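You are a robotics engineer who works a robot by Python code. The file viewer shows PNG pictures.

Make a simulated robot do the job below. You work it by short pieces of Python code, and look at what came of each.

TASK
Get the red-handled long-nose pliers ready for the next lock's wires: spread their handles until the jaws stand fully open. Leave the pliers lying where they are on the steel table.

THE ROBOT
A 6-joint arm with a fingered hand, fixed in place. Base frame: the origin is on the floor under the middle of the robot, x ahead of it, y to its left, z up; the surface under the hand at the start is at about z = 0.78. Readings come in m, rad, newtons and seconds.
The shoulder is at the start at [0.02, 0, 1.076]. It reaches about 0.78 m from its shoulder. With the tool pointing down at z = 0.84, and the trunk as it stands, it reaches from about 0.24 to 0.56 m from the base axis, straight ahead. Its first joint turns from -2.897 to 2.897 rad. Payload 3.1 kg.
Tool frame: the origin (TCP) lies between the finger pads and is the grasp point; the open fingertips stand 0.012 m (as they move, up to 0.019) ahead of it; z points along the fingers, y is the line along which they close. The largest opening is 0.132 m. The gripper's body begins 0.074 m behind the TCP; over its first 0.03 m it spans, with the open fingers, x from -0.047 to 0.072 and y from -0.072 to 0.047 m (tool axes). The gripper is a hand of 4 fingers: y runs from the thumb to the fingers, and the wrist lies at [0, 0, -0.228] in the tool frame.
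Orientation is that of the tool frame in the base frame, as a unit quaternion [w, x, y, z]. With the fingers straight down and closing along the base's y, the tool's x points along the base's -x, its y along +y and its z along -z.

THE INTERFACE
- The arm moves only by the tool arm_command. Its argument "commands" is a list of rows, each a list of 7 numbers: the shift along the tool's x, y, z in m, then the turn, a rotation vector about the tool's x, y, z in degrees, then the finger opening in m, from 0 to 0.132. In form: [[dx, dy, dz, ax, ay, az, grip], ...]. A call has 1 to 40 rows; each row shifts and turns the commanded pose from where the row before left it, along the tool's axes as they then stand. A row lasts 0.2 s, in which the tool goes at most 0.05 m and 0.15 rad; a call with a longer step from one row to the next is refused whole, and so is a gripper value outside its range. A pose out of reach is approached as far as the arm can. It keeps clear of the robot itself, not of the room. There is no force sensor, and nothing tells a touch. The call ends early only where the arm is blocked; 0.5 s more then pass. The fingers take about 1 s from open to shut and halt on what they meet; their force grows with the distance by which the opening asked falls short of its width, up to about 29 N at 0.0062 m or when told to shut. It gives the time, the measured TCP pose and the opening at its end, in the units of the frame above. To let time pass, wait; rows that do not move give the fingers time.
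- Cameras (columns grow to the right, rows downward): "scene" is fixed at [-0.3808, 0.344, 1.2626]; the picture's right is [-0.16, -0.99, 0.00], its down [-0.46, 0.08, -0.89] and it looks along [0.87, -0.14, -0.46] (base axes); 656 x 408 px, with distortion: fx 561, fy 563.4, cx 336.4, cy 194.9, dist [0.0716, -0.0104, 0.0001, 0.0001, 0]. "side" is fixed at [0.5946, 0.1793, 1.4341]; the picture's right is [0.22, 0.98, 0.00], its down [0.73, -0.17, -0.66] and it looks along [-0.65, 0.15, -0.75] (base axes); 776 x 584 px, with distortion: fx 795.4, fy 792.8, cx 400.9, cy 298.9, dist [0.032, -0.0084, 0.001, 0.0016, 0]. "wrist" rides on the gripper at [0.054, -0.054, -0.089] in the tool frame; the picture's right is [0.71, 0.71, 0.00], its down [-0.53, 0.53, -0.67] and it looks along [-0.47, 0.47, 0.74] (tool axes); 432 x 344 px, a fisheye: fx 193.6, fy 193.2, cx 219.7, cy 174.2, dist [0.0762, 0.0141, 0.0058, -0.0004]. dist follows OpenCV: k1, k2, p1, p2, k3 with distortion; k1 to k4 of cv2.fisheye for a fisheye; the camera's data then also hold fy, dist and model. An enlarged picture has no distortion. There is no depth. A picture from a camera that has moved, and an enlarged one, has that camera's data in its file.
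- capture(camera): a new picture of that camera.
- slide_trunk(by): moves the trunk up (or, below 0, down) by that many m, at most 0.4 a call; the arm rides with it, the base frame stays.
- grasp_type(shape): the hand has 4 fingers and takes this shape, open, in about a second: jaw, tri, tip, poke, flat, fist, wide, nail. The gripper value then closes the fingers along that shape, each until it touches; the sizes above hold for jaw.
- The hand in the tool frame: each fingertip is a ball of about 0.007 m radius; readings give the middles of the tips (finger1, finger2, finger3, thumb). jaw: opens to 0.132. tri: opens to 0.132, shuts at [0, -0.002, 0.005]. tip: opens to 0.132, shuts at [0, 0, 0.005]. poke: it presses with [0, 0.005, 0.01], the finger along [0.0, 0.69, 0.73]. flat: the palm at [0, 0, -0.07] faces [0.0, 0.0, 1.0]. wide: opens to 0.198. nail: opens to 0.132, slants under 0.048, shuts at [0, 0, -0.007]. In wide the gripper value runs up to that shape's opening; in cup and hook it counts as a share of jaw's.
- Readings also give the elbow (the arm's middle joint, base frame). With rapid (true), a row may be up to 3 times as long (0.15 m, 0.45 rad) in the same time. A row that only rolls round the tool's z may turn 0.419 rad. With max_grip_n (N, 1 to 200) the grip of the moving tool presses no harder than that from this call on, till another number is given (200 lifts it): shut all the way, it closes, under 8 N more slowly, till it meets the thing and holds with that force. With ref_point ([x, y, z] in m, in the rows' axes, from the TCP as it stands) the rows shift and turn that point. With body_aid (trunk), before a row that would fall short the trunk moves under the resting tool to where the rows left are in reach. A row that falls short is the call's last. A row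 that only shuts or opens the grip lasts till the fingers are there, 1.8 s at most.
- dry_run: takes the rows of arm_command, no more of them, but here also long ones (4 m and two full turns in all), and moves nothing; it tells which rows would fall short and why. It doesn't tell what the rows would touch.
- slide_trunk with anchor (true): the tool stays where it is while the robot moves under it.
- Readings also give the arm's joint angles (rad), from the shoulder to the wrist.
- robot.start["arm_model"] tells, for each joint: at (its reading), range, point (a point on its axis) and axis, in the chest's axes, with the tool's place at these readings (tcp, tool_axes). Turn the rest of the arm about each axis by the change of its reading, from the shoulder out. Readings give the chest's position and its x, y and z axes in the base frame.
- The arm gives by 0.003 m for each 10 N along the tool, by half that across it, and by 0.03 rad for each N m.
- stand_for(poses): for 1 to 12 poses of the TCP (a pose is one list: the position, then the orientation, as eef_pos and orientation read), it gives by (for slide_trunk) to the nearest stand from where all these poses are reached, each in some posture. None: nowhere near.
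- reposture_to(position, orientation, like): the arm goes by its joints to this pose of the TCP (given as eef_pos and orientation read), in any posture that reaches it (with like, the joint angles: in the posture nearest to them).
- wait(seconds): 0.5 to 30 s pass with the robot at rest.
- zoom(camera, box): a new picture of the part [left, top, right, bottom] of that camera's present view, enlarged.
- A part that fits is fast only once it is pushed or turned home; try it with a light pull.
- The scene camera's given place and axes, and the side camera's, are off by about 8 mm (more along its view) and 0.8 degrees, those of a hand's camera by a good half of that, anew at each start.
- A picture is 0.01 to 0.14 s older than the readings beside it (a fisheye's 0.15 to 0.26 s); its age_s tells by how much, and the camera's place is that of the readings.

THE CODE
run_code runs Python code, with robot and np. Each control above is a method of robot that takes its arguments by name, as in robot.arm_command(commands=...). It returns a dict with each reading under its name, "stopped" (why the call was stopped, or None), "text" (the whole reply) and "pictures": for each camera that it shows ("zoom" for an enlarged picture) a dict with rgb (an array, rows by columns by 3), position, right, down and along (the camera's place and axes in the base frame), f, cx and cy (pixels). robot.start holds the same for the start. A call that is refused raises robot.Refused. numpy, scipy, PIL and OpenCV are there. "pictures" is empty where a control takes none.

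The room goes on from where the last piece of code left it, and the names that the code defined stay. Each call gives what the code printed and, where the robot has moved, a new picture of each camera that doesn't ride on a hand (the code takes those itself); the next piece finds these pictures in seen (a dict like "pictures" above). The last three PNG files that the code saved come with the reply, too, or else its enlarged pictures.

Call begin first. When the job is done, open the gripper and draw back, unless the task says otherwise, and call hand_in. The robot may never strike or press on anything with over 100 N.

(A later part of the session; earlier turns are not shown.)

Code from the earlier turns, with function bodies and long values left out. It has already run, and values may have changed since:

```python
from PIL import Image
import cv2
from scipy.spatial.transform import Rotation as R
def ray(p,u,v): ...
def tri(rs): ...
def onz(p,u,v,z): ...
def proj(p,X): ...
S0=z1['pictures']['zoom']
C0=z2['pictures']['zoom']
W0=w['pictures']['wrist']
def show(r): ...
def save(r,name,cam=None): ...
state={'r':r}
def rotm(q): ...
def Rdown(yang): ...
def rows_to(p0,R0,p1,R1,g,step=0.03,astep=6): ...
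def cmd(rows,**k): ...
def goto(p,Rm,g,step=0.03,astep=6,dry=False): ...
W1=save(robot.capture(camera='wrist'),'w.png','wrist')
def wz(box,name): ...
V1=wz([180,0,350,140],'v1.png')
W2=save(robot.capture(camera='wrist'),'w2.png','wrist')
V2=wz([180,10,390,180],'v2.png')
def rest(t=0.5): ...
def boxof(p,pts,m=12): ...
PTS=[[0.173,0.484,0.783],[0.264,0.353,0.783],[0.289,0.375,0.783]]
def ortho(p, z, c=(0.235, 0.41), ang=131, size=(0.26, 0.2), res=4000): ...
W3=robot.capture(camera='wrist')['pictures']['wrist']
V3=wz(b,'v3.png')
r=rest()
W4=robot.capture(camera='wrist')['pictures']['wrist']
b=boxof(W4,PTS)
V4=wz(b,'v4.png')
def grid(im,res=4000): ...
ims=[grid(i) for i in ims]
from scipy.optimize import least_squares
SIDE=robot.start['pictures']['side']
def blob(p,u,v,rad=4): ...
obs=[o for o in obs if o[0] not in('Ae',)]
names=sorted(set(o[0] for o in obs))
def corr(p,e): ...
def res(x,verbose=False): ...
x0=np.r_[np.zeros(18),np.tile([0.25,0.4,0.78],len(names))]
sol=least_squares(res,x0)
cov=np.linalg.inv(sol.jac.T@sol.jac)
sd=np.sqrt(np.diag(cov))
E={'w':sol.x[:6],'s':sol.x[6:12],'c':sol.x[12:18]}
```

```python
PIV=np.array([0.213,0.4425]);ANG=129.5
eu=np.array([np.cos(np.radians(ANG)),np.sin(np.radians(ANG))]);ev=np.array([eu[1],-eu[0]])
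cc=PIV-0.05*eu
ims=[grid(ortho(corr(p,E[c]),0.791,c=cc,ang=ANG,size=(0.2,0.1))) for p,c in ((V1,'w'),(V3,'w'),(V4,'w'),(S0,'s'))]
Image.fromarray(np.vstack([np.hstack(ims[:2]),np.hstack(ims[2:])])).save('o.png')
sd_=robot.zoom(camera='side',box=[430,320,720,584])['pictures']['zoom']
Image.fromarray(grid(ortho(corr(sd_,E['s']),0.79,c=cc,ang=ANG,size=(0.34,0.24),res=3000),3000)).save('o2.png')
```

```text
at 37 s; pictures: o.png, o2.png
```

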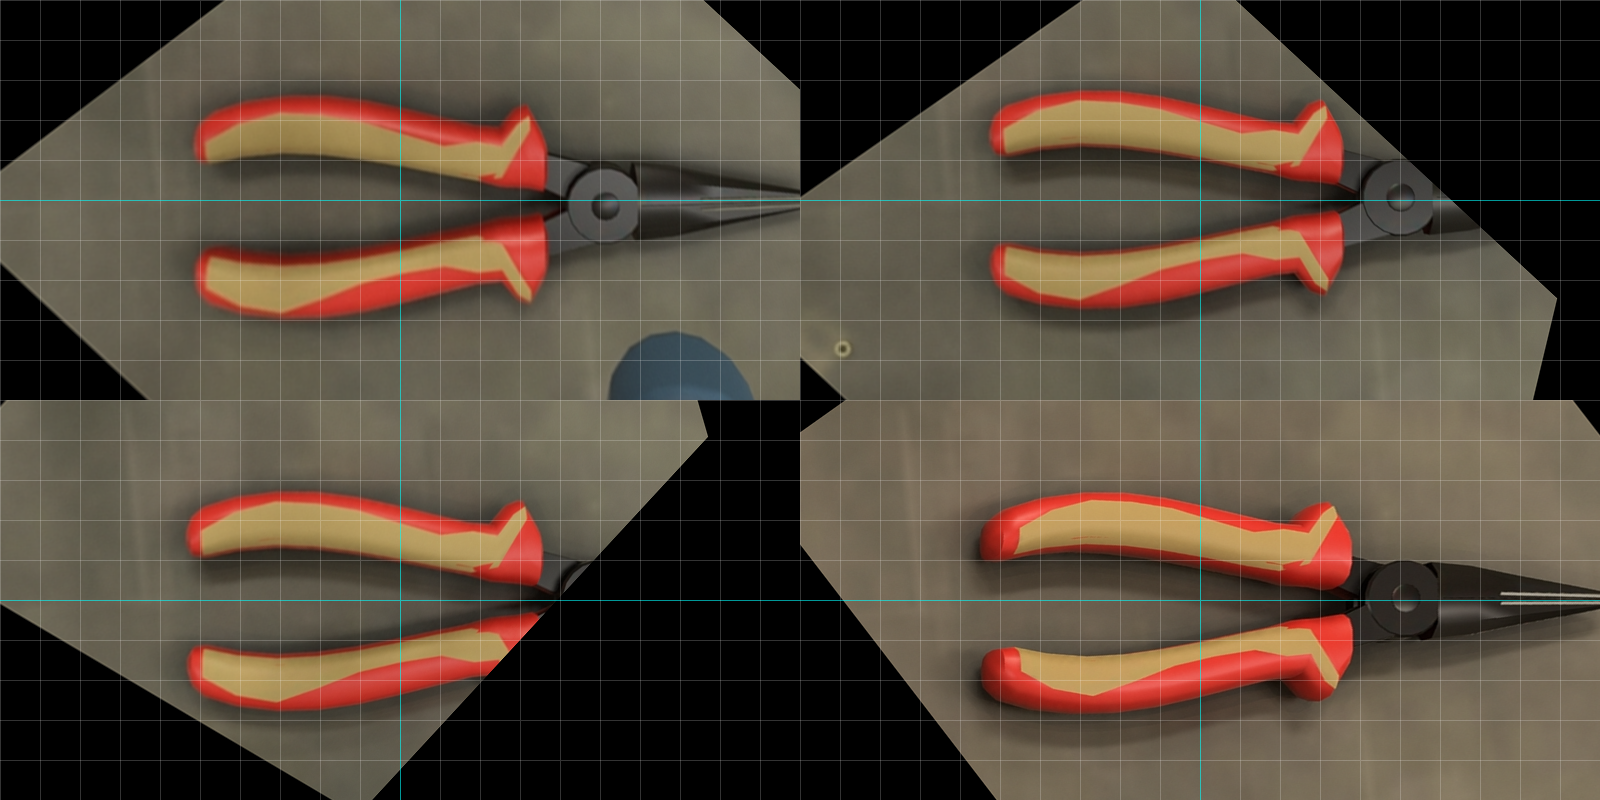

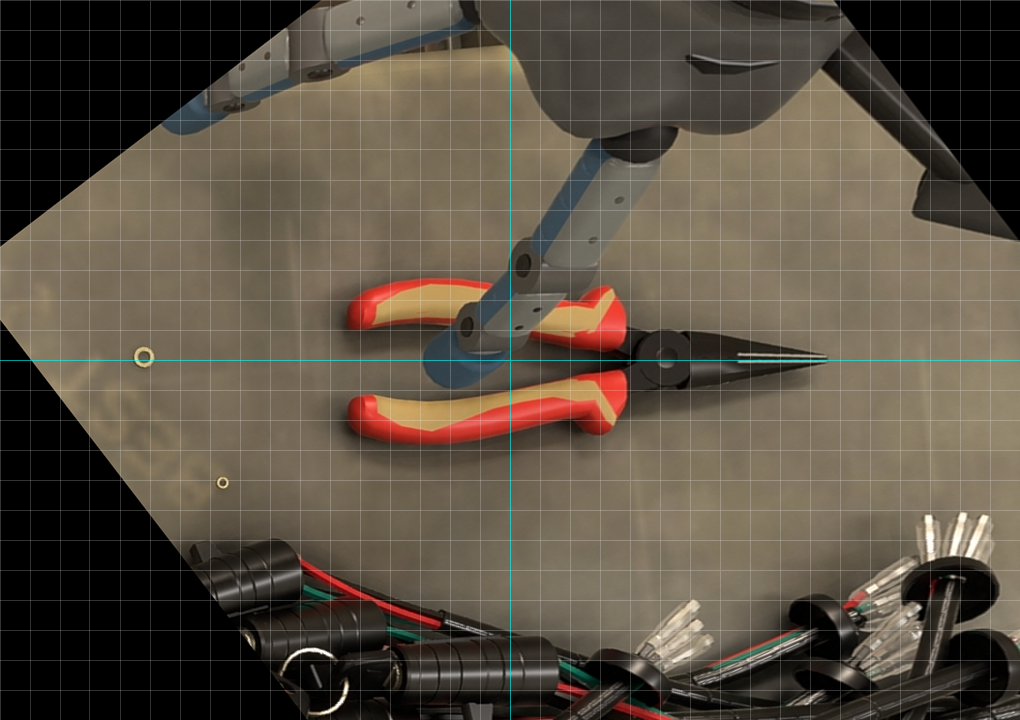

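```python
G=PIV-0.08*eu+0.0005*ev
YAW=ANG-90
goto([G[0],G[1],0.88],Rdown(YAW),0.132)
for g in (0.08,0.04,0.015,0.0):
    r=cmd([[0,0,0,0,0,0,g]])
r=rest(2);show(r)
goto([G[0],G[1],0.825],Rdown(YAW),0.0,step=0.015);r=rest();show(r)
def look(tag='',sbox=[440,350,640,550],cbox=[130,235,290,355],wbox=[140,60,340,240]):
    a=robot.zoom(camera='side',box=sbox)['pictures']['zoom'];b=robot.zoom(camera='scene',box=cbox)['pictures']['zoom'];c=robot.zoom(camera='wrist',box=wbox)['pictures']['zoom']
    for p,n in ((a,'s'),(b,'c'),(c,'w')):Image.fromarray(p['rgb']).save(n+tag+'.png')
    return a,b,c
a,b,c=look()
```

```text
{'stopped': None, 'time_s': 48.2, 'eef_pos': [0.2635, 0.383, 0.8806], 'orientation': [-0.002, 0.428, 0.904, -0.001], 'grip_width': 0.0003, 'shape': 'jaw', 'fingertips': [[0.0059, -0.0007, 0.005], [0.0001, 0.0049, 0.0049], [-0.0057, -0.0006, 0.0061], [0.0007, -0.0045, 0.0048]], 'joint angles': [-1.002, 0.778, 0.0, 1.447, 0.005, 0.913, 0.314]}
{'stopped': None, 'time_s': 49.9, 'eef_pos': [0.264, 0.3818, 0.824], 'orientation': [0.002, 0.424, 0.906, 0.0], 'grip_width': 0.0003, 'shape': 'jaw', 'fingertips': [[0.0059, -0.0007, 0.005], [0.0001, 0.0049, 0.0049], [-0.0057, -0.0006, 0.0061], [0.0007, -0.0045, 0.0048]], 'joint angles': [-1.002, 0.897, 0.0, 1.459, -0.007, 0.782, 0.312]}
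at 50 s; pictures: scene, side, s.png, c.png, w.png
```

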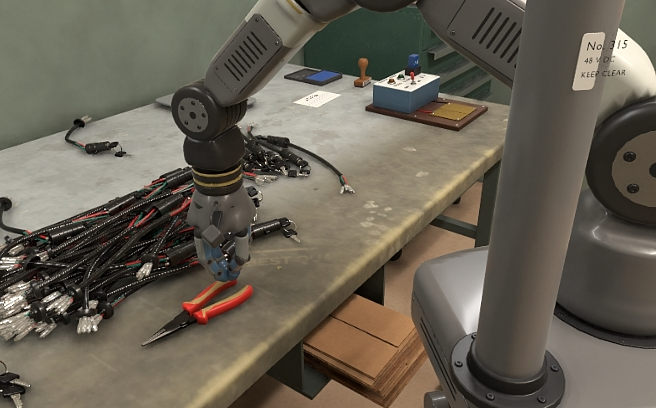

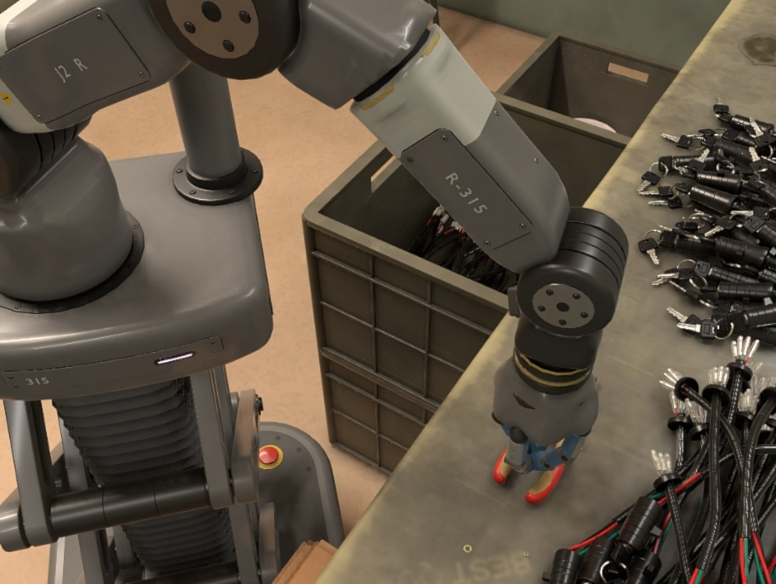

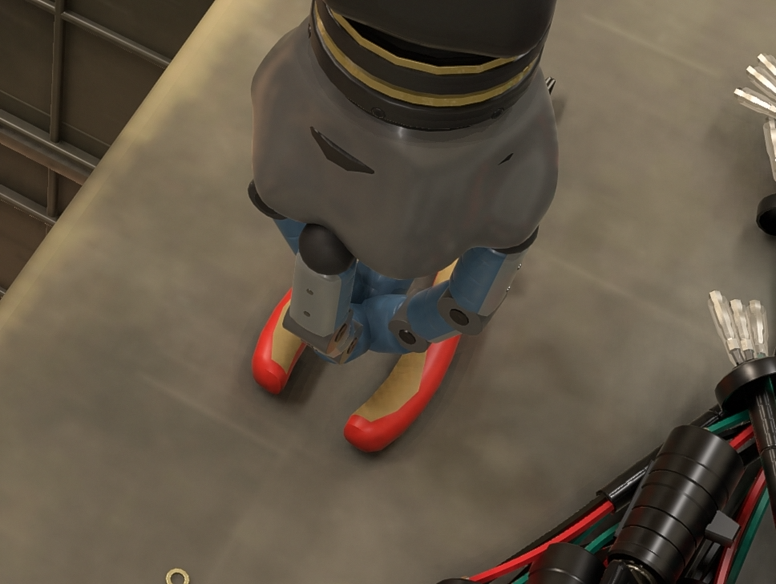

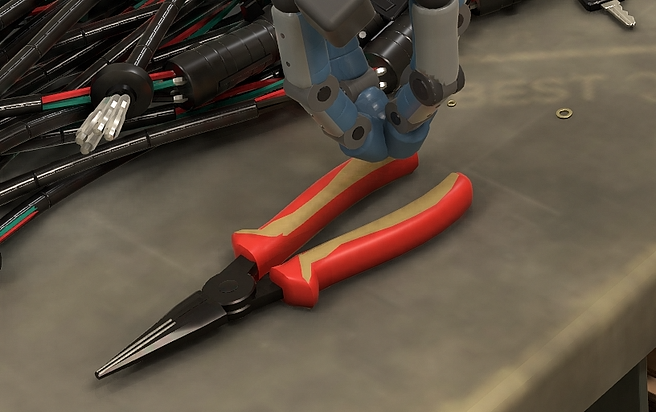

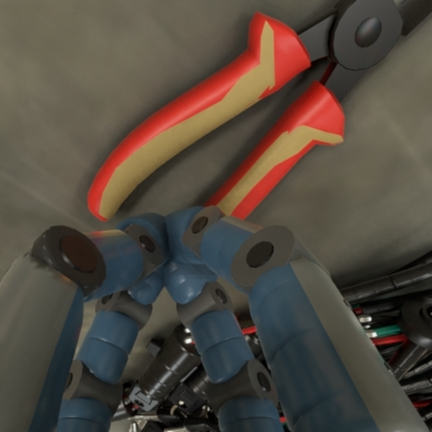

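```python
goto([G[0],G[1],0.810],Rdown(YAW),0.0,step=0.005);r=rest();show(r)
a,b,c=look(sbox=[470,400,600,530],cbox=[170,250,270,330])
def mark(p,c,pts,name):
    im=p['rgb'].copy()
    for X in pts:
        u,v=proj(corr(p,E[c]),X);cv2.circle(im,(int(round(u)),int(round(v))),3,(0,255,0),-1)
    Image.fromarray(im).save(name)
def tips(r): return [np.array(r['eef_pos'])+rotm(r['orientation'])@np.array(t) for t in r['fingertips']]
pts=tips(r)+[[*PIV,0.7935],[*G,0.782]]
mark(a,'s',pts,'s.png');mark(b,'c',pts,'c.png');mark(c,'w',pts,'w.png')
```

```text
{'stopped': None, 'time_s': 51.5, 'eef_pos': [0.264, 0.3811, 0.8092], 'orientation': [0.0, 0.428, 0.904, 0.004], 'grip_width': 0.0003, 'shape': 'jaw', 'fingertips': [[0.0059, -0.0007, 0.005], [0.0001, 0.0049, 0.0049], [-0.0057, -0.0006, 0.0061], [0.0007, -0.0045, 0.0048]], 'joint angles': [-1.0, 0.925, 0.0, 1.468, -0.002, 0.74, 0.316]}
at 51 s; pictures: scene, side, s.png, c.png, w.png
```

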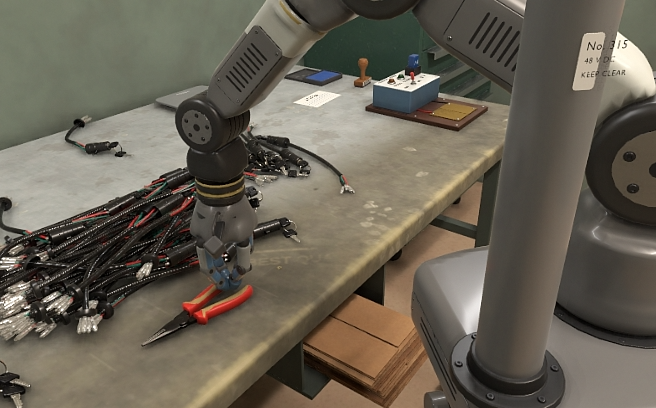

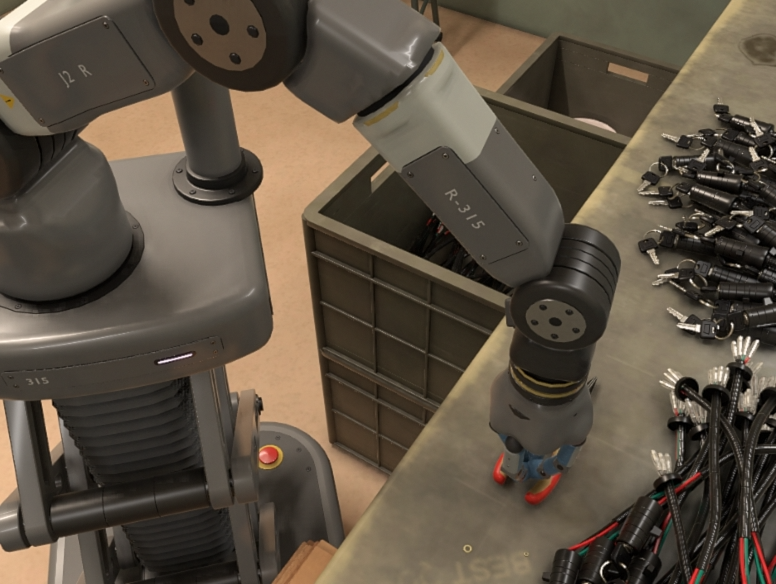

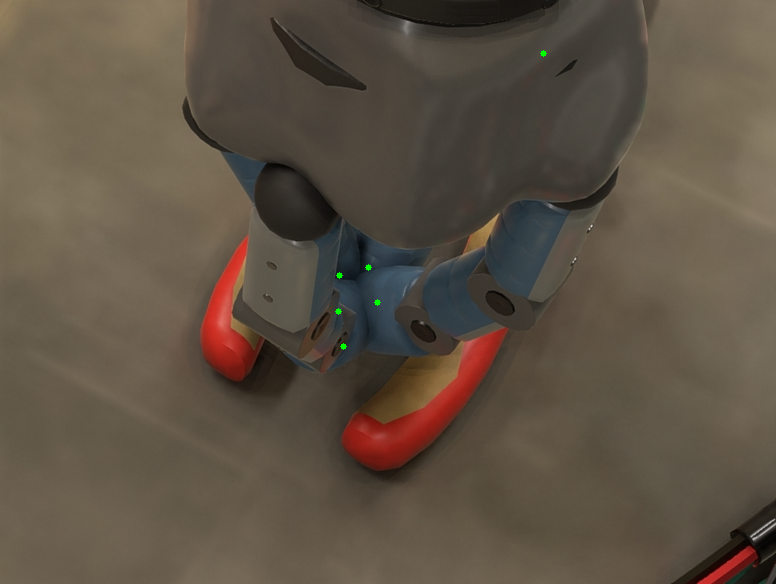

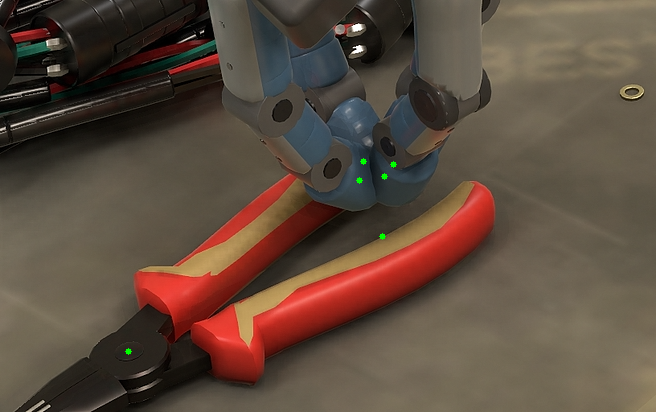

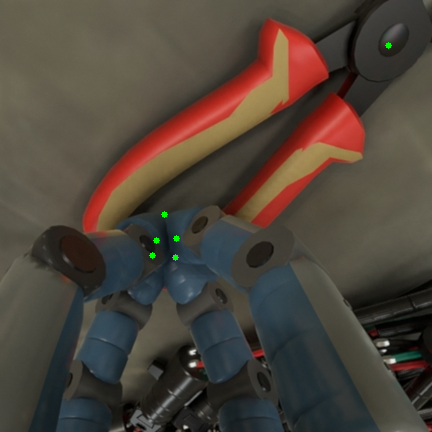

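```python
goto([G[0],G[1],0.816],Rdown(YAW),0.0,step=0.005)
goto([G[0],G[1],0.816],Rdown(YAW-45),0.0);r=rest();show(r)
goto([G[0],G[1],0.809],Rdown(YAW-45),0.0,step=0.003);r=rest();show(r)
goto([G[0],G[1],0.805],Rdown(YAW-45),0.0,step=0.002);r=rest();show(r)
a,b,c=look(sbox=[470,400,600,530],cbox=[135,250,270,355],wbox=[130,20,310,200])
```

```text
{'stopped': None, 'time_s': 54.8, 'eef_pos': [0.263, 0.3805, 0.8175], 'orientation': [0.0, 0.739, 0.674, -0.003], 'grip_width': 0.0003, 'shape': 'jaw', 'fingertips': [[0.0059, -0.0007, 0.005], [0.0001, 0.0049, 0.0049], [-0.0057, -0.0006, 0.0061], [0.0007, -0.0045, 0.0048]], 'joint angles': [-1.0, 0.915, 0.0, 1.454, 0.002, 0.777, 1.091]}
{'stopped': None, 'time_s': 56.1, 'eef_pos': [0.2653, 0.3812, 0.8088], 'orientation': [0.001, 0.739, 0.674, 0.003], 'grip_width': 0.0003, 'shape': 'jaw', 'fingertips': [[0.0059, -0.0007, 0.005], [0.0001, 0.0049, 0.0049], [-0.0057, -0.0006, 0.0061], [0.0007, -0.0045, 0.0048]], 'joint angles': [-1.0, 0.934, 0.0, 1.454, -0.005, 0.749, 1.096]}
{'stopped': None, 'time_s': 57.3, 'eef_pos': [0.2644, 0.3821, 0.8057], 'orientation': [-0.002, 0.742, 0.671, -0.002], 'grip_width': 0.0003, 'shape': 'jaw', 'fingertips': [[0.0059, -0.0007, 0.005], [0.0001, 0.0049, 0.0049], [-0.0057, -0.0006, 0.0061], [0.0007, -0.0045, 0.0048]], 'joint angles': [-0.998, 0.944, 0.0, 1.449, 0.007, 0.749, 1.093]}
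at 57 s; pictures: scene, side, s.png, c.png, w.png
```

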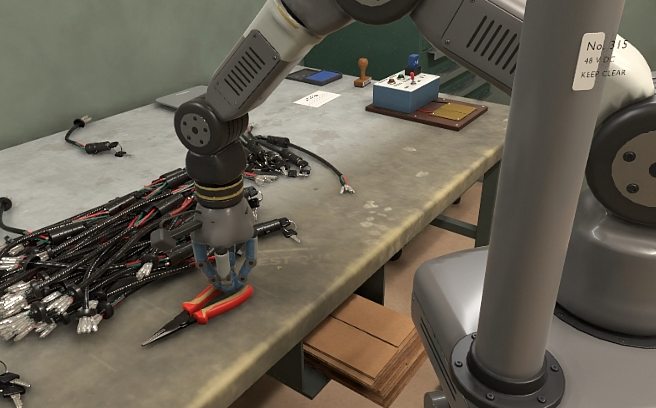

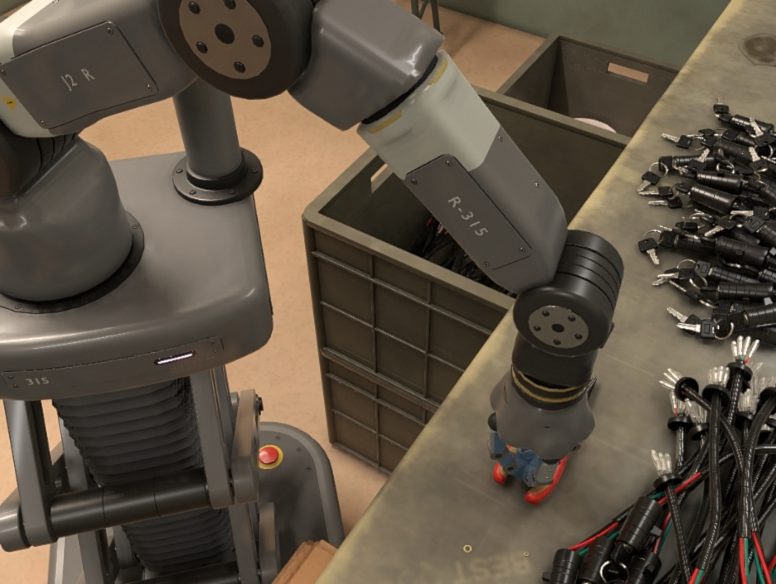

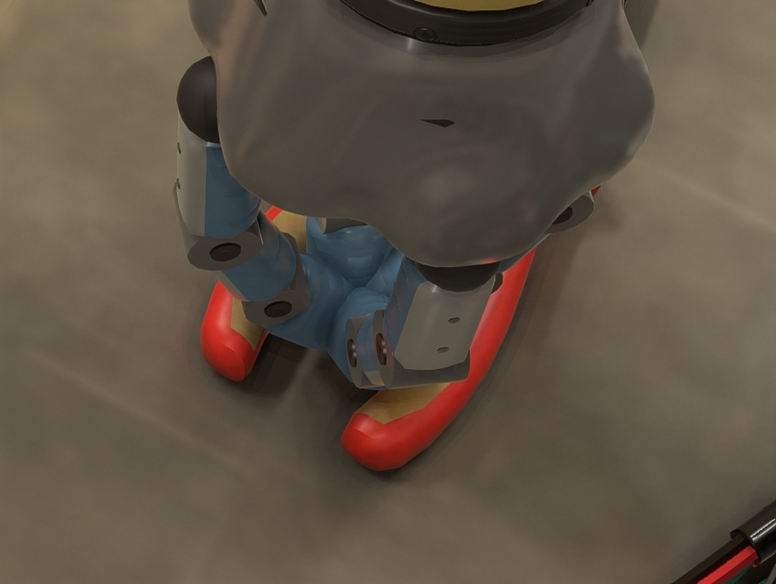

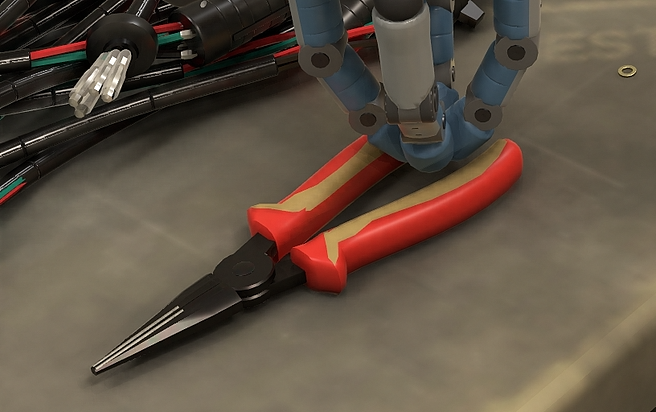

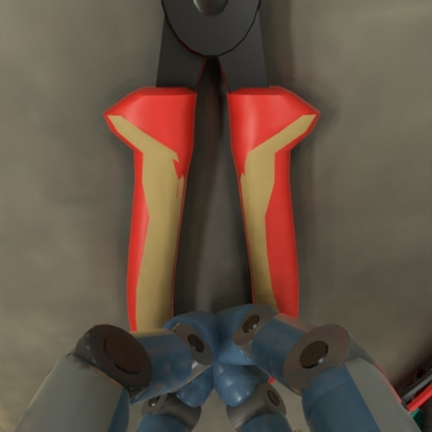

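```python
for i in range(3):
    cmd([[0,0,0.001,0,0,0,0],[0,0,0.001,0,0,0,0]]);r=rest();show(r)
a,b,c=look(sbox=[470,400,600,530],cbox=[135,250,270,355],wbox=[130,20,310,200])
```

```text
{'stopped': None, 'time_s': 58.4, 'eef_pos': [0.2641, 0.3805, 0.8032], 'orientation': [-0.002, 0.742, 0.671, -0.002], 'grip_width': 0.0003, 'shape': 'jaw', 'fingertips': [[0.0059, -0.0007, 0.005], [0.0001, 0.0049, 0.0049], [-0.0057, -0.0006, 0.0061], [0.0007, -0.0045, 0.0048]], 'joint angles': [-0.997, 0.946, 0.0, 1.452, 0.007, 0.74, 1.093]}
{'stopped': None, 'time_s': 59.6, 'eef_pos': [0.2642, 0.38, 0.8003], 'orientation': [-0.002, 0.742, 0.671, -0.002], 'grip_width': 0.0003, 'shape': 'jaw', 'fingertips': [[0.0059, -0.0007, 0.005], [0.0001, 0.0049, 0.0049], [-0.0057, -0.0006, 0.0061], [0.0007, -0.0045, 0.0048]], 'joint angles': [-0.997, 0.953, 0.0, 1.45, 0.007, 0.737, 1.091]}
{'stopped': None, 'time_s': 60.7, 'eef_pos': [0.2645, 0.3803, 0.7992], 'orientation': [-0.002, 0.742, 0.671, -0.002], 'grip_width': 0.0003, 'shape': 'jaw', 'fingertips': [[0.0059, -0.0007, 0.005], [0.0001, 0.0049, 0.0049], [-0.0057, -0.0006, 0.0061], [0.0007, -0.0045, 0.0048]], 'joint angles': [-0.998, 0.956, 0.0, 1.449, 0.007, 0.735, 1.093]}
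at 61 s; pictures: scene, side, s.png, c.png, w.png
```

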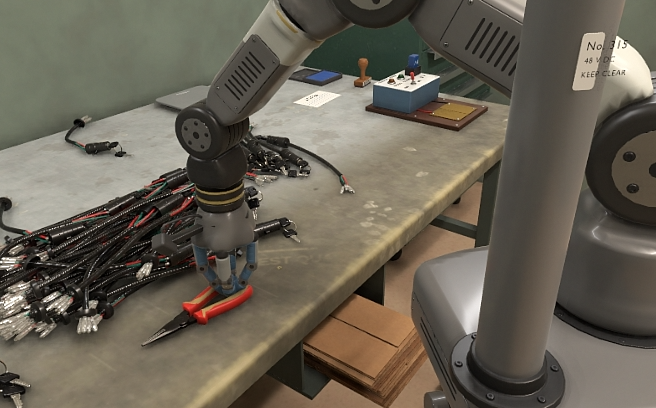

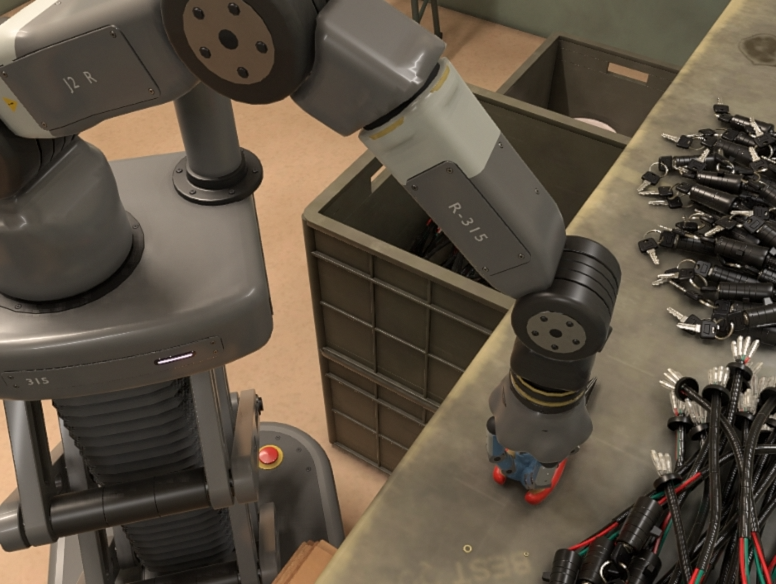

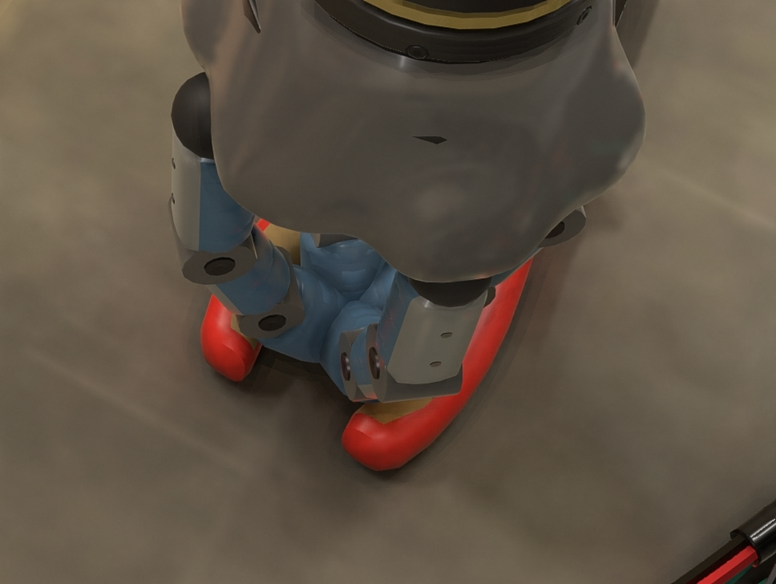

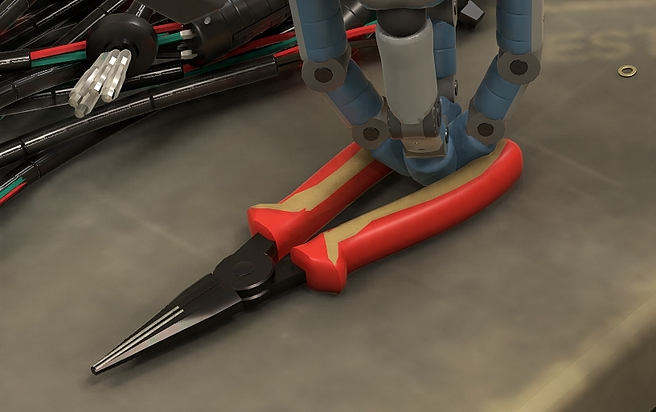

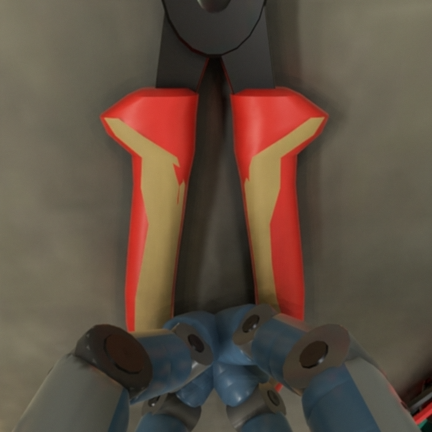

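```python
f0=np.array(state['r']['fingertips'])
for i in range(3):
    cmd([[0,0,0.0015,0,0,0,0]]);r=rest();show(r)
    if np.abs(np.array(r['fingertips'])-f0).max()>0.0003:break
a,b,c=look(sbox=[470,400,600,530],cbox=[135,250,270,355],wbox=[130,20,310,200])
```

```text
{'stopped': None, 'time_s': 61.9, 'eef_pos': [0.2639, 0.3812, 0.7971], 'orientation': [-0.002, 0.742, 0.671, -0.002], 'grip_width': 0.0003, 'shape': 'jaw', 'fingertips': [[0.0059, -0.0007, 0.005], [0.0001, 0.0049, 0.0049], [-0.0049, 0.0002, 0.006], [0.0007, -0.0045, 0.0048]], 'joint angles': [-0.998, 0.963, 0.0, 1.445, 0.007, 0.733, 1.093]}
at 62 s; pictures: scene, side, s.png, c.png, w.png
```

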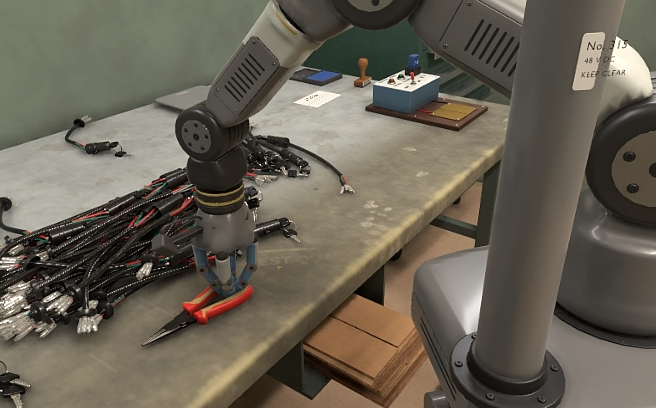

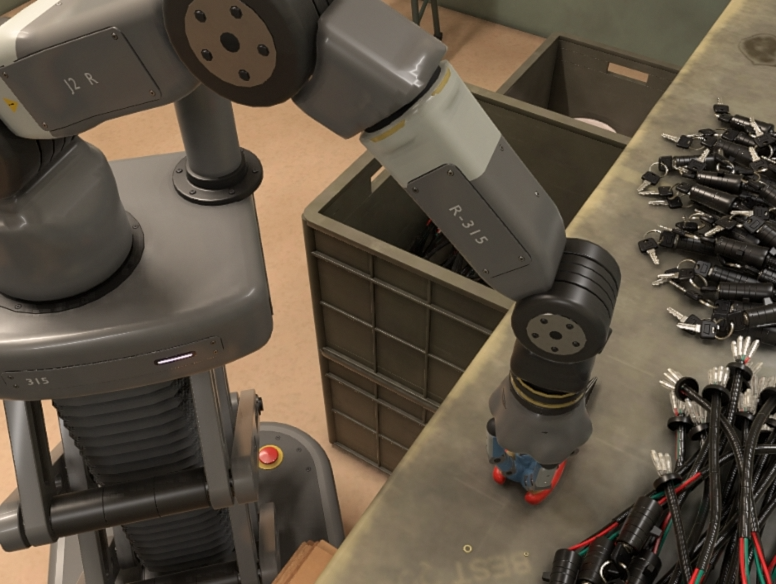

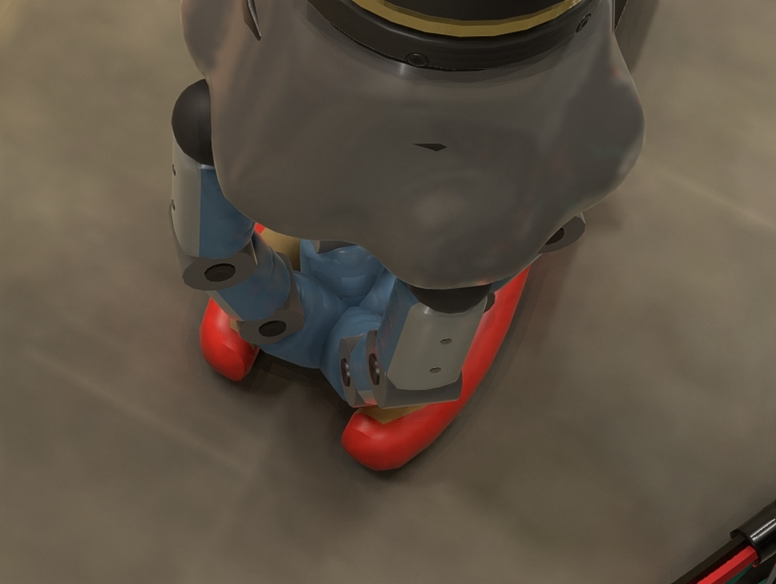

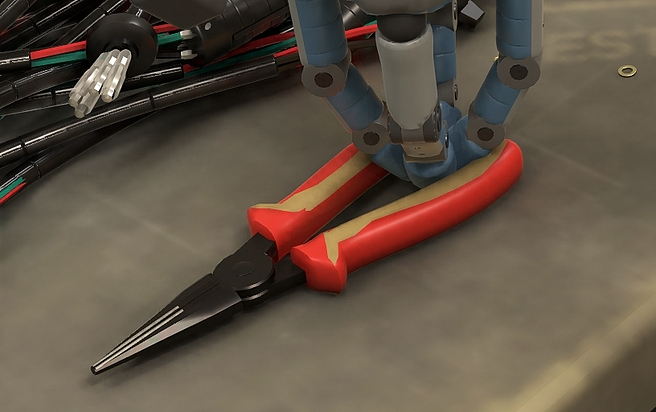

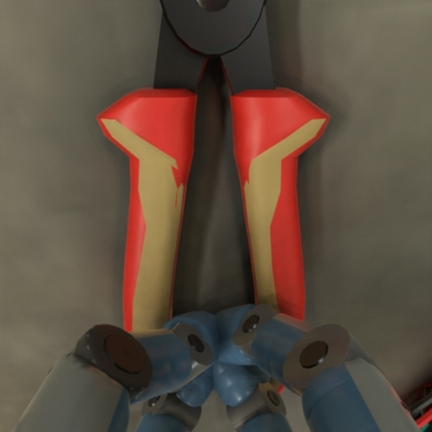

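```python
cmd([[0,0,0.001,0,0,0,0]]);r=rest();show(r)
for g in (0.005,0.010,0.015):
    r=cmd([[0,0,0,0,0,0,g]]);r=rest();show(r)
a,b,c=look(sbox=[460,390,610,540],cbox=[135,250,270,355],wbox=[130,20,310,200])
```

```text
{'stopped': None, 'time_s': 62.7, 'eef_pos': [0.2638, 0.3812, 0.7968], 'orientation': [-0.002, 0.742, 0.671, -0.001], 'grip_width': 0.0003, 'shape': 'jaw', 'fingertips': [[0.0059, -0.0007, 0.005], [0.0001, 0.0049, 0.0049], [-0.0049, 0.0002, 0.006], [0.0007, -0.0045, 0.0048]], 'joint angles': [-0.998, 0.963, 0.0, 1.443, 0.007, 0.733, 1.094]}
{'stopped': None, 'time_s': 64.2, 'eef_pos': [0.2636, 0.3806, 0.7976], 'orientation': [-0.002, 0.742, 0.671, -0.002], 'grip_width': 0.0047, 'shape': 'jaw', 'fingertips': [[0.0091, 0.0001, 0.0055], [-0.0003, 0.0093, 0.0066], [-0.0086, -0.0006, 0.0053], [0.0002, -0.0095, 0.005]], 'joint angles': [-1.0, 0.965, 0.0, 1.445, 0.007, 0.73, 1.094]}
{'stopped': None, 'time_s': 65.4, 'eef_pos': [0.2636, 0.3806, 0.7978], 'orientation': [-0.002, 0.742, 0.671, -0.002], 'grip_width': 0.0102, 'shape': 'jaw', 'fingertips': [[0.0124, 0.0004, 0.0046], [0.0, 0.012, 0.0064], [-0.0122, 0.0005, 0.0049], [0.0006, -0.0117, 0.0048]], 'joint angles': [-1.0, 0.965, 0.0, 1.445, 0.007, 0.73, 1.094]}
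{'stopped': None, 'time_s': 66.5, 'eef_pos': [0.2636, 0.3806, 0.7978], 'orientation': [-0.002, 0.742, 0.67, -0.002], 'grip_width': 0.0148, 'shape': 'jaw', 'fingertips': [[0.0147, -0.0006, 0.0047], [-0.0003, 0.014, 0.0048], [-0.0155, 0.0001, 0.0052], [-0.0002, -0.0139, 0.0056]], 'joint angles': [-0.998, 0.965, 0.0, 1.445, 0.007, 0.73, 1.094]}
at 67 s; pictures: scene, side, s.png, c.png, w.png
```

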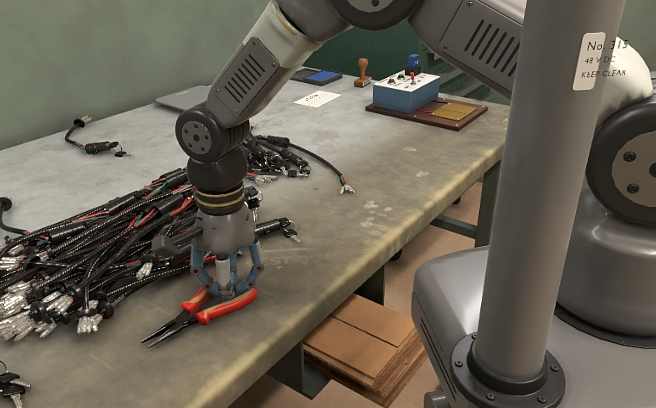

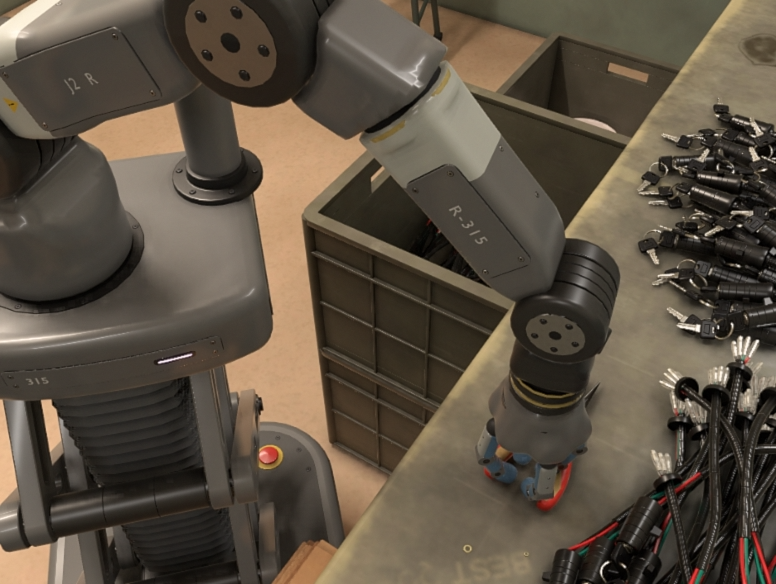

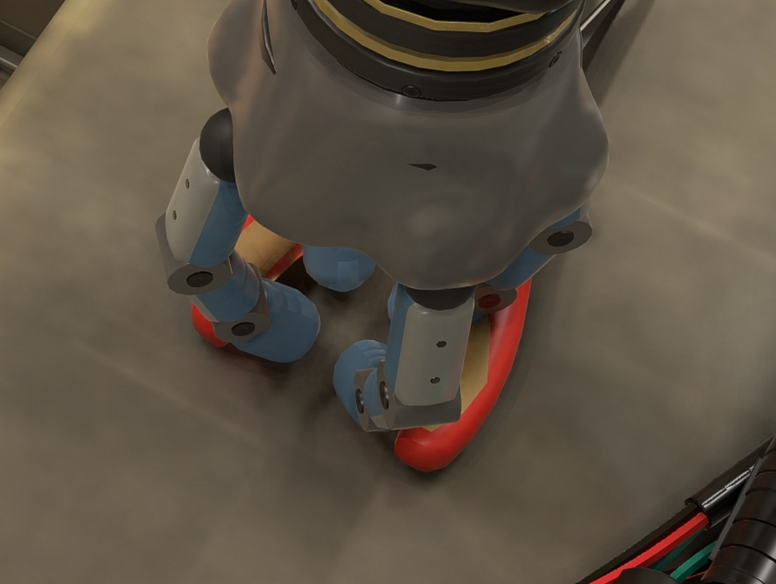

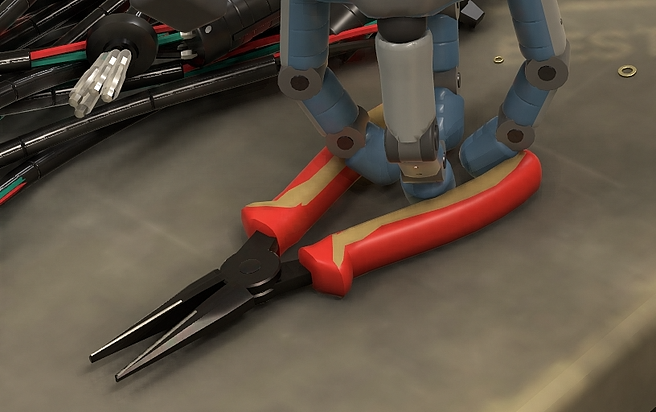

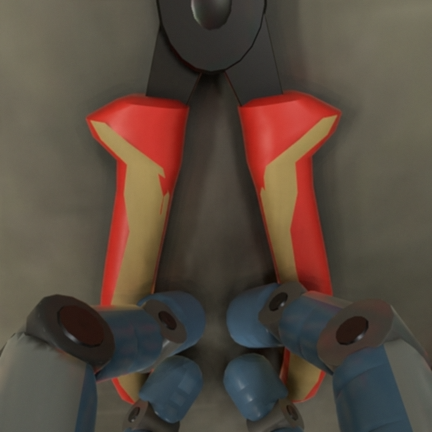

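```python
r=cmd([[0,0,0,0,0,0,0.0]]);r=rest(1);show(r)
b0=robot.zoom(camera='scene',box=[135,250,270,355])['pictures']['zoom'];Image.fromarray(b0['rgb']).save('c0.png')
goto([G[0],G[1],0.7985],Rdown(YAW),0.0,astep=5);r=rest();show(r)
a,b,c=look(sbox=[460,390,610,540],cbox=[135,250,270,355],wbox=[150,40,350,240])
```

```text
{'stopped': None, 'time_s': 68.7, 'eef_pos': [0.2636, 0.3806, 0.7973], 'orientation': [-0.002, 0.742, 0.671, -0.002], 'grip_width': 0.0, 'shape': 'jaw', 'fingertips': [[0.0067, -0.0007, 0.0056], [0.0001, 0.0048, 0.0049], [-0.0049, 0.0006, 0.0051], [-0.0004, -0.0041, 0.0051]], 'joint angles': [-1.0, 0.965, 0.0, 1.445, 0.007, 0.73, 1.094]}
{'stopped': None, 'time_s': 71.5, 'eef_pos': [0.2654, 0.3806, 0.7983], 'orientation': [-0.001, 0.424, 0.906, -0.001], 'grip_width': 0.0, 'shape': 'jaw', 'fingertips': [[0.0067, -0.0007, 0.0056], [0.0001, 0.0048, 0.0049], [-0.0049, 0.0006, 0.0051], [-0.0004, -0.0041, 0.0051]], 'joint angles': [-0.998, 0.967, 0.0, 1.436, 0.002, 0.74, 0.302]}
at 72 s; pictures: scene, side, s.png, c.png, w.png
```

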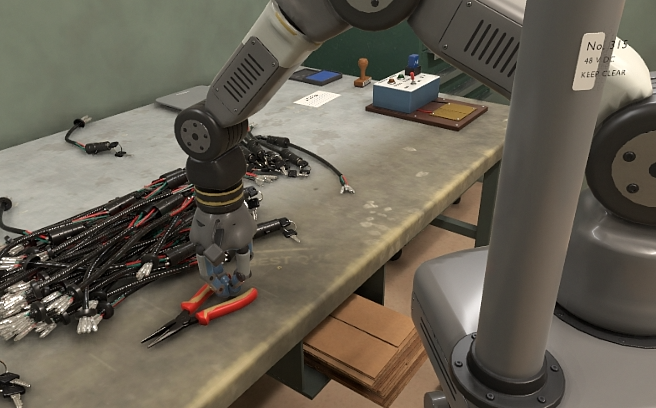

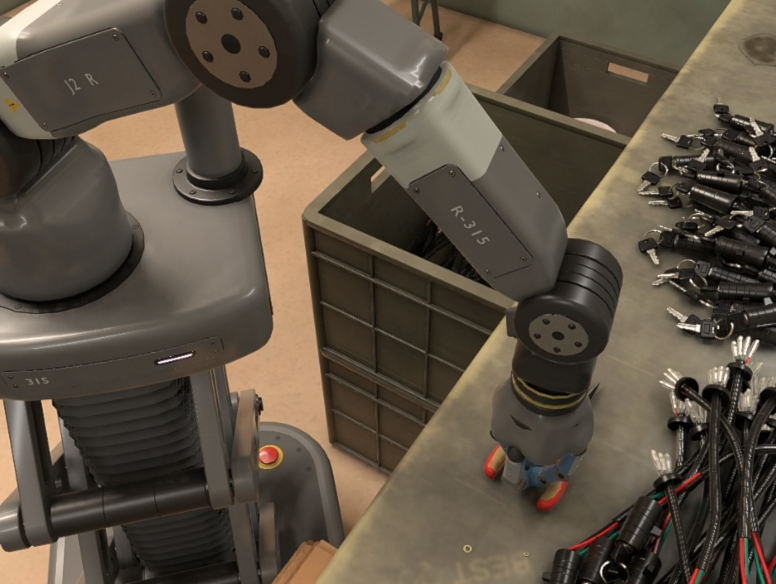

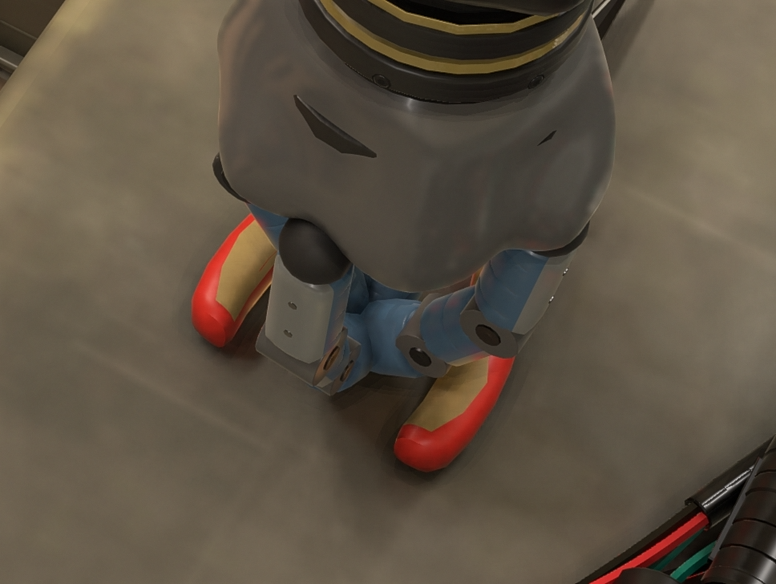

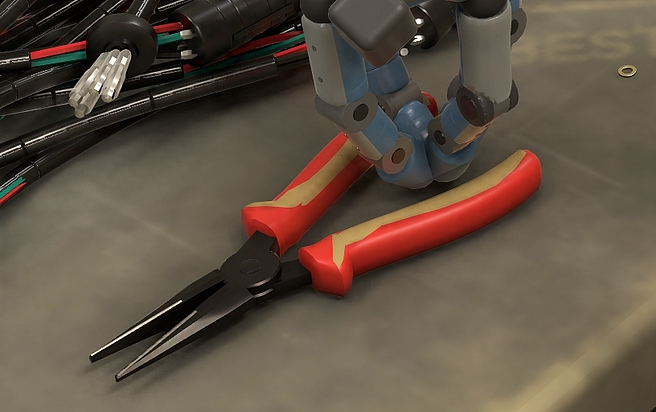

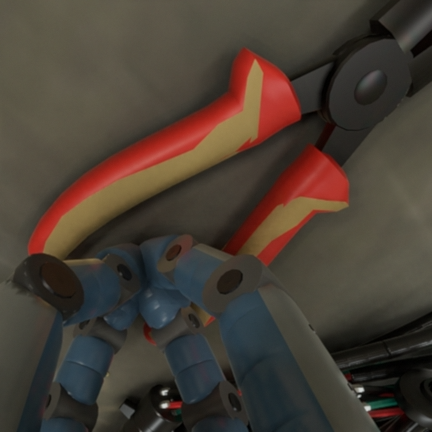

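```python
def meas(p,piv,t1,t2,c='c'):
    q=corr(p,E[c]);P=onz(q,*piv,0.7935);T1=onz(q,*t1,0.7886);T2=onz(q,*t2,0.7886)
    a1,a2=[np.degrees(np.arctan2(*(T-P)[1::-1])) for T in (T1,T2)]
    print('pivot',P[:2],'d(u,v)',(P[:2]-PIV)@eu,(P[:2]-PIV)@ev,'tipgap',np.linalg.norm(T1-T2),'open',a2-a1,'axis',(a1+a2)/2)
meas(b,(248,266),(91,358),(116,378))
H=PIV-0.085*eu+0.0005*ev
goto([H[0],H[1],0.7972],Rdown(YAW),0.0,step=0.003);r=rest();show(r)
for g in (0.006,0.012,0.018,0.024,0.030):
    r=cmd([[0,0,0,0,0,0,g]]);r=rest();show(r)
a,b,c=look(sbox=[450,370,630,550],cbox=[130,245,280,360],wbox=[130,30,370,270])
```

```text
pivot [0.2139 0.4409] d(u,v) -0.0018195065271241389 -0.0003449402550988732 tipgap 0.013697927948489692 open 14.196411349441902 axis 130.6315237444577
{'stopped': None, 'time_s': 72.7, 'eef_pos': [0.2677, 0.3788, 0.7971], 'orientation': [0.004, 0.429, 0.903, -0.001], 'grip_width': 0.0, 'shape': 'jaw', 'fingertips': [[0.0067, -0.0007, 0.0056], [0.0001, 0.0048, 0.0049], [-0.0049, 0.0006, 0.0051], [-0.0004, -0.0041, 0.0051]], 'joint angles': [-0.995, 0.962, 0.0, 1.45, -0.01, 0.728, 0.318]}
{'stopped': None, 'time_s': 74.2, 'eef_pos': [0.2677, 0.3788, 0.7971], 'orientation': [0.004, 0.429, 0.903, -0.001], 'grip_width': 0.0054, 'shape': 'jaw', 'fingertips': [[0.0104, 0.0003, 0.0053], [-0.0001, 0.0101, 0.0048], [-0.0102, 0.0003, 0.0054], [-0.0004, -0.0107, 0.0057]], 'joint angles': [-0.995, 0.962, 0.0, 1.45, -0.01, 0.728, 0.318]}
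{'stopped': None, 'time_s': 75.5, 'eef_pos': [0.2675, 0.3787, 0.7973], 'orientation': [0.004, 0.429, 0.903, -0.001], 'grip_width': 0.011, 'shape': 'jaw', 'fingertips': [[0.0116, -0.0002, 0.0064], [0.0002, 0.0113, 0.0056], [-0.0118, 0.0002, 0.0052], [0.0009, -0.0135, 0.0059]], 'joint angles': [-0.995, 0.96, 0.0, 1.452, -0.01, 0.728, 0.318]}
{'stopped': None, 'time_s': 76.8, 'eef_pos': [0.2676, 0.3788, 0.7976], 'orientation': [0.004, 0.429, 0.903, 0.0], 'grip_width': 0.017, 'shape': 'jaw', 'fingertips': [[0.0148, -0.0005, 0.006], [-0.0001, 0.0171, 0.0056], [-0.015, -0.0005, 0.0044], [0.0002, -0.0156, 0.006]], 'joint angles': [-0.995, 0.96, 0.0, 1.452, -0.01, 0.726, 0.318]}
{'stopped': None, 'time_s': 78.0, 'eef_pos': [0.2676, 0.3788, 0.7973], 'orientation': [0.004, 0.429, 0.903, -0.001], 'grip_width': 0.0238, 'shape': 'jaw', 'fingertips': [[0.0182, 0.0, 0.0061], [-0.0002, 0.0201, 0.0047], [-0.0193, -0.0003, 0.0054], [0.0004, -0.0191, 0.0048]], 'joint angles': [-0.995, 0.962, 0.0, 1.452, -0.01, 0.728, 0.318]}
{'stopped': None, 'time_s': 79.3, 'eef_pos': [0.2676, 0.3787, 0.7972], 'orientation': [0.004, 0.429, 0.903, -0.001], 'grip_width': 0.0303, 'shape': 'jaw', 'fingertips': [[0.0219, 0.0001, 0.0063], [0.0005, 0.0219, 0.0043], [-0.022, 0.0001, 0.0051], [-0.0001, -0.0218, 0.0048]], 'joint angles': [-0.995, 0.962, 0.0, 1.452, -0.01, 0.728, 0.318]}
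at 79 s; pictures: scene, side, s.png, c.png, w.png
```

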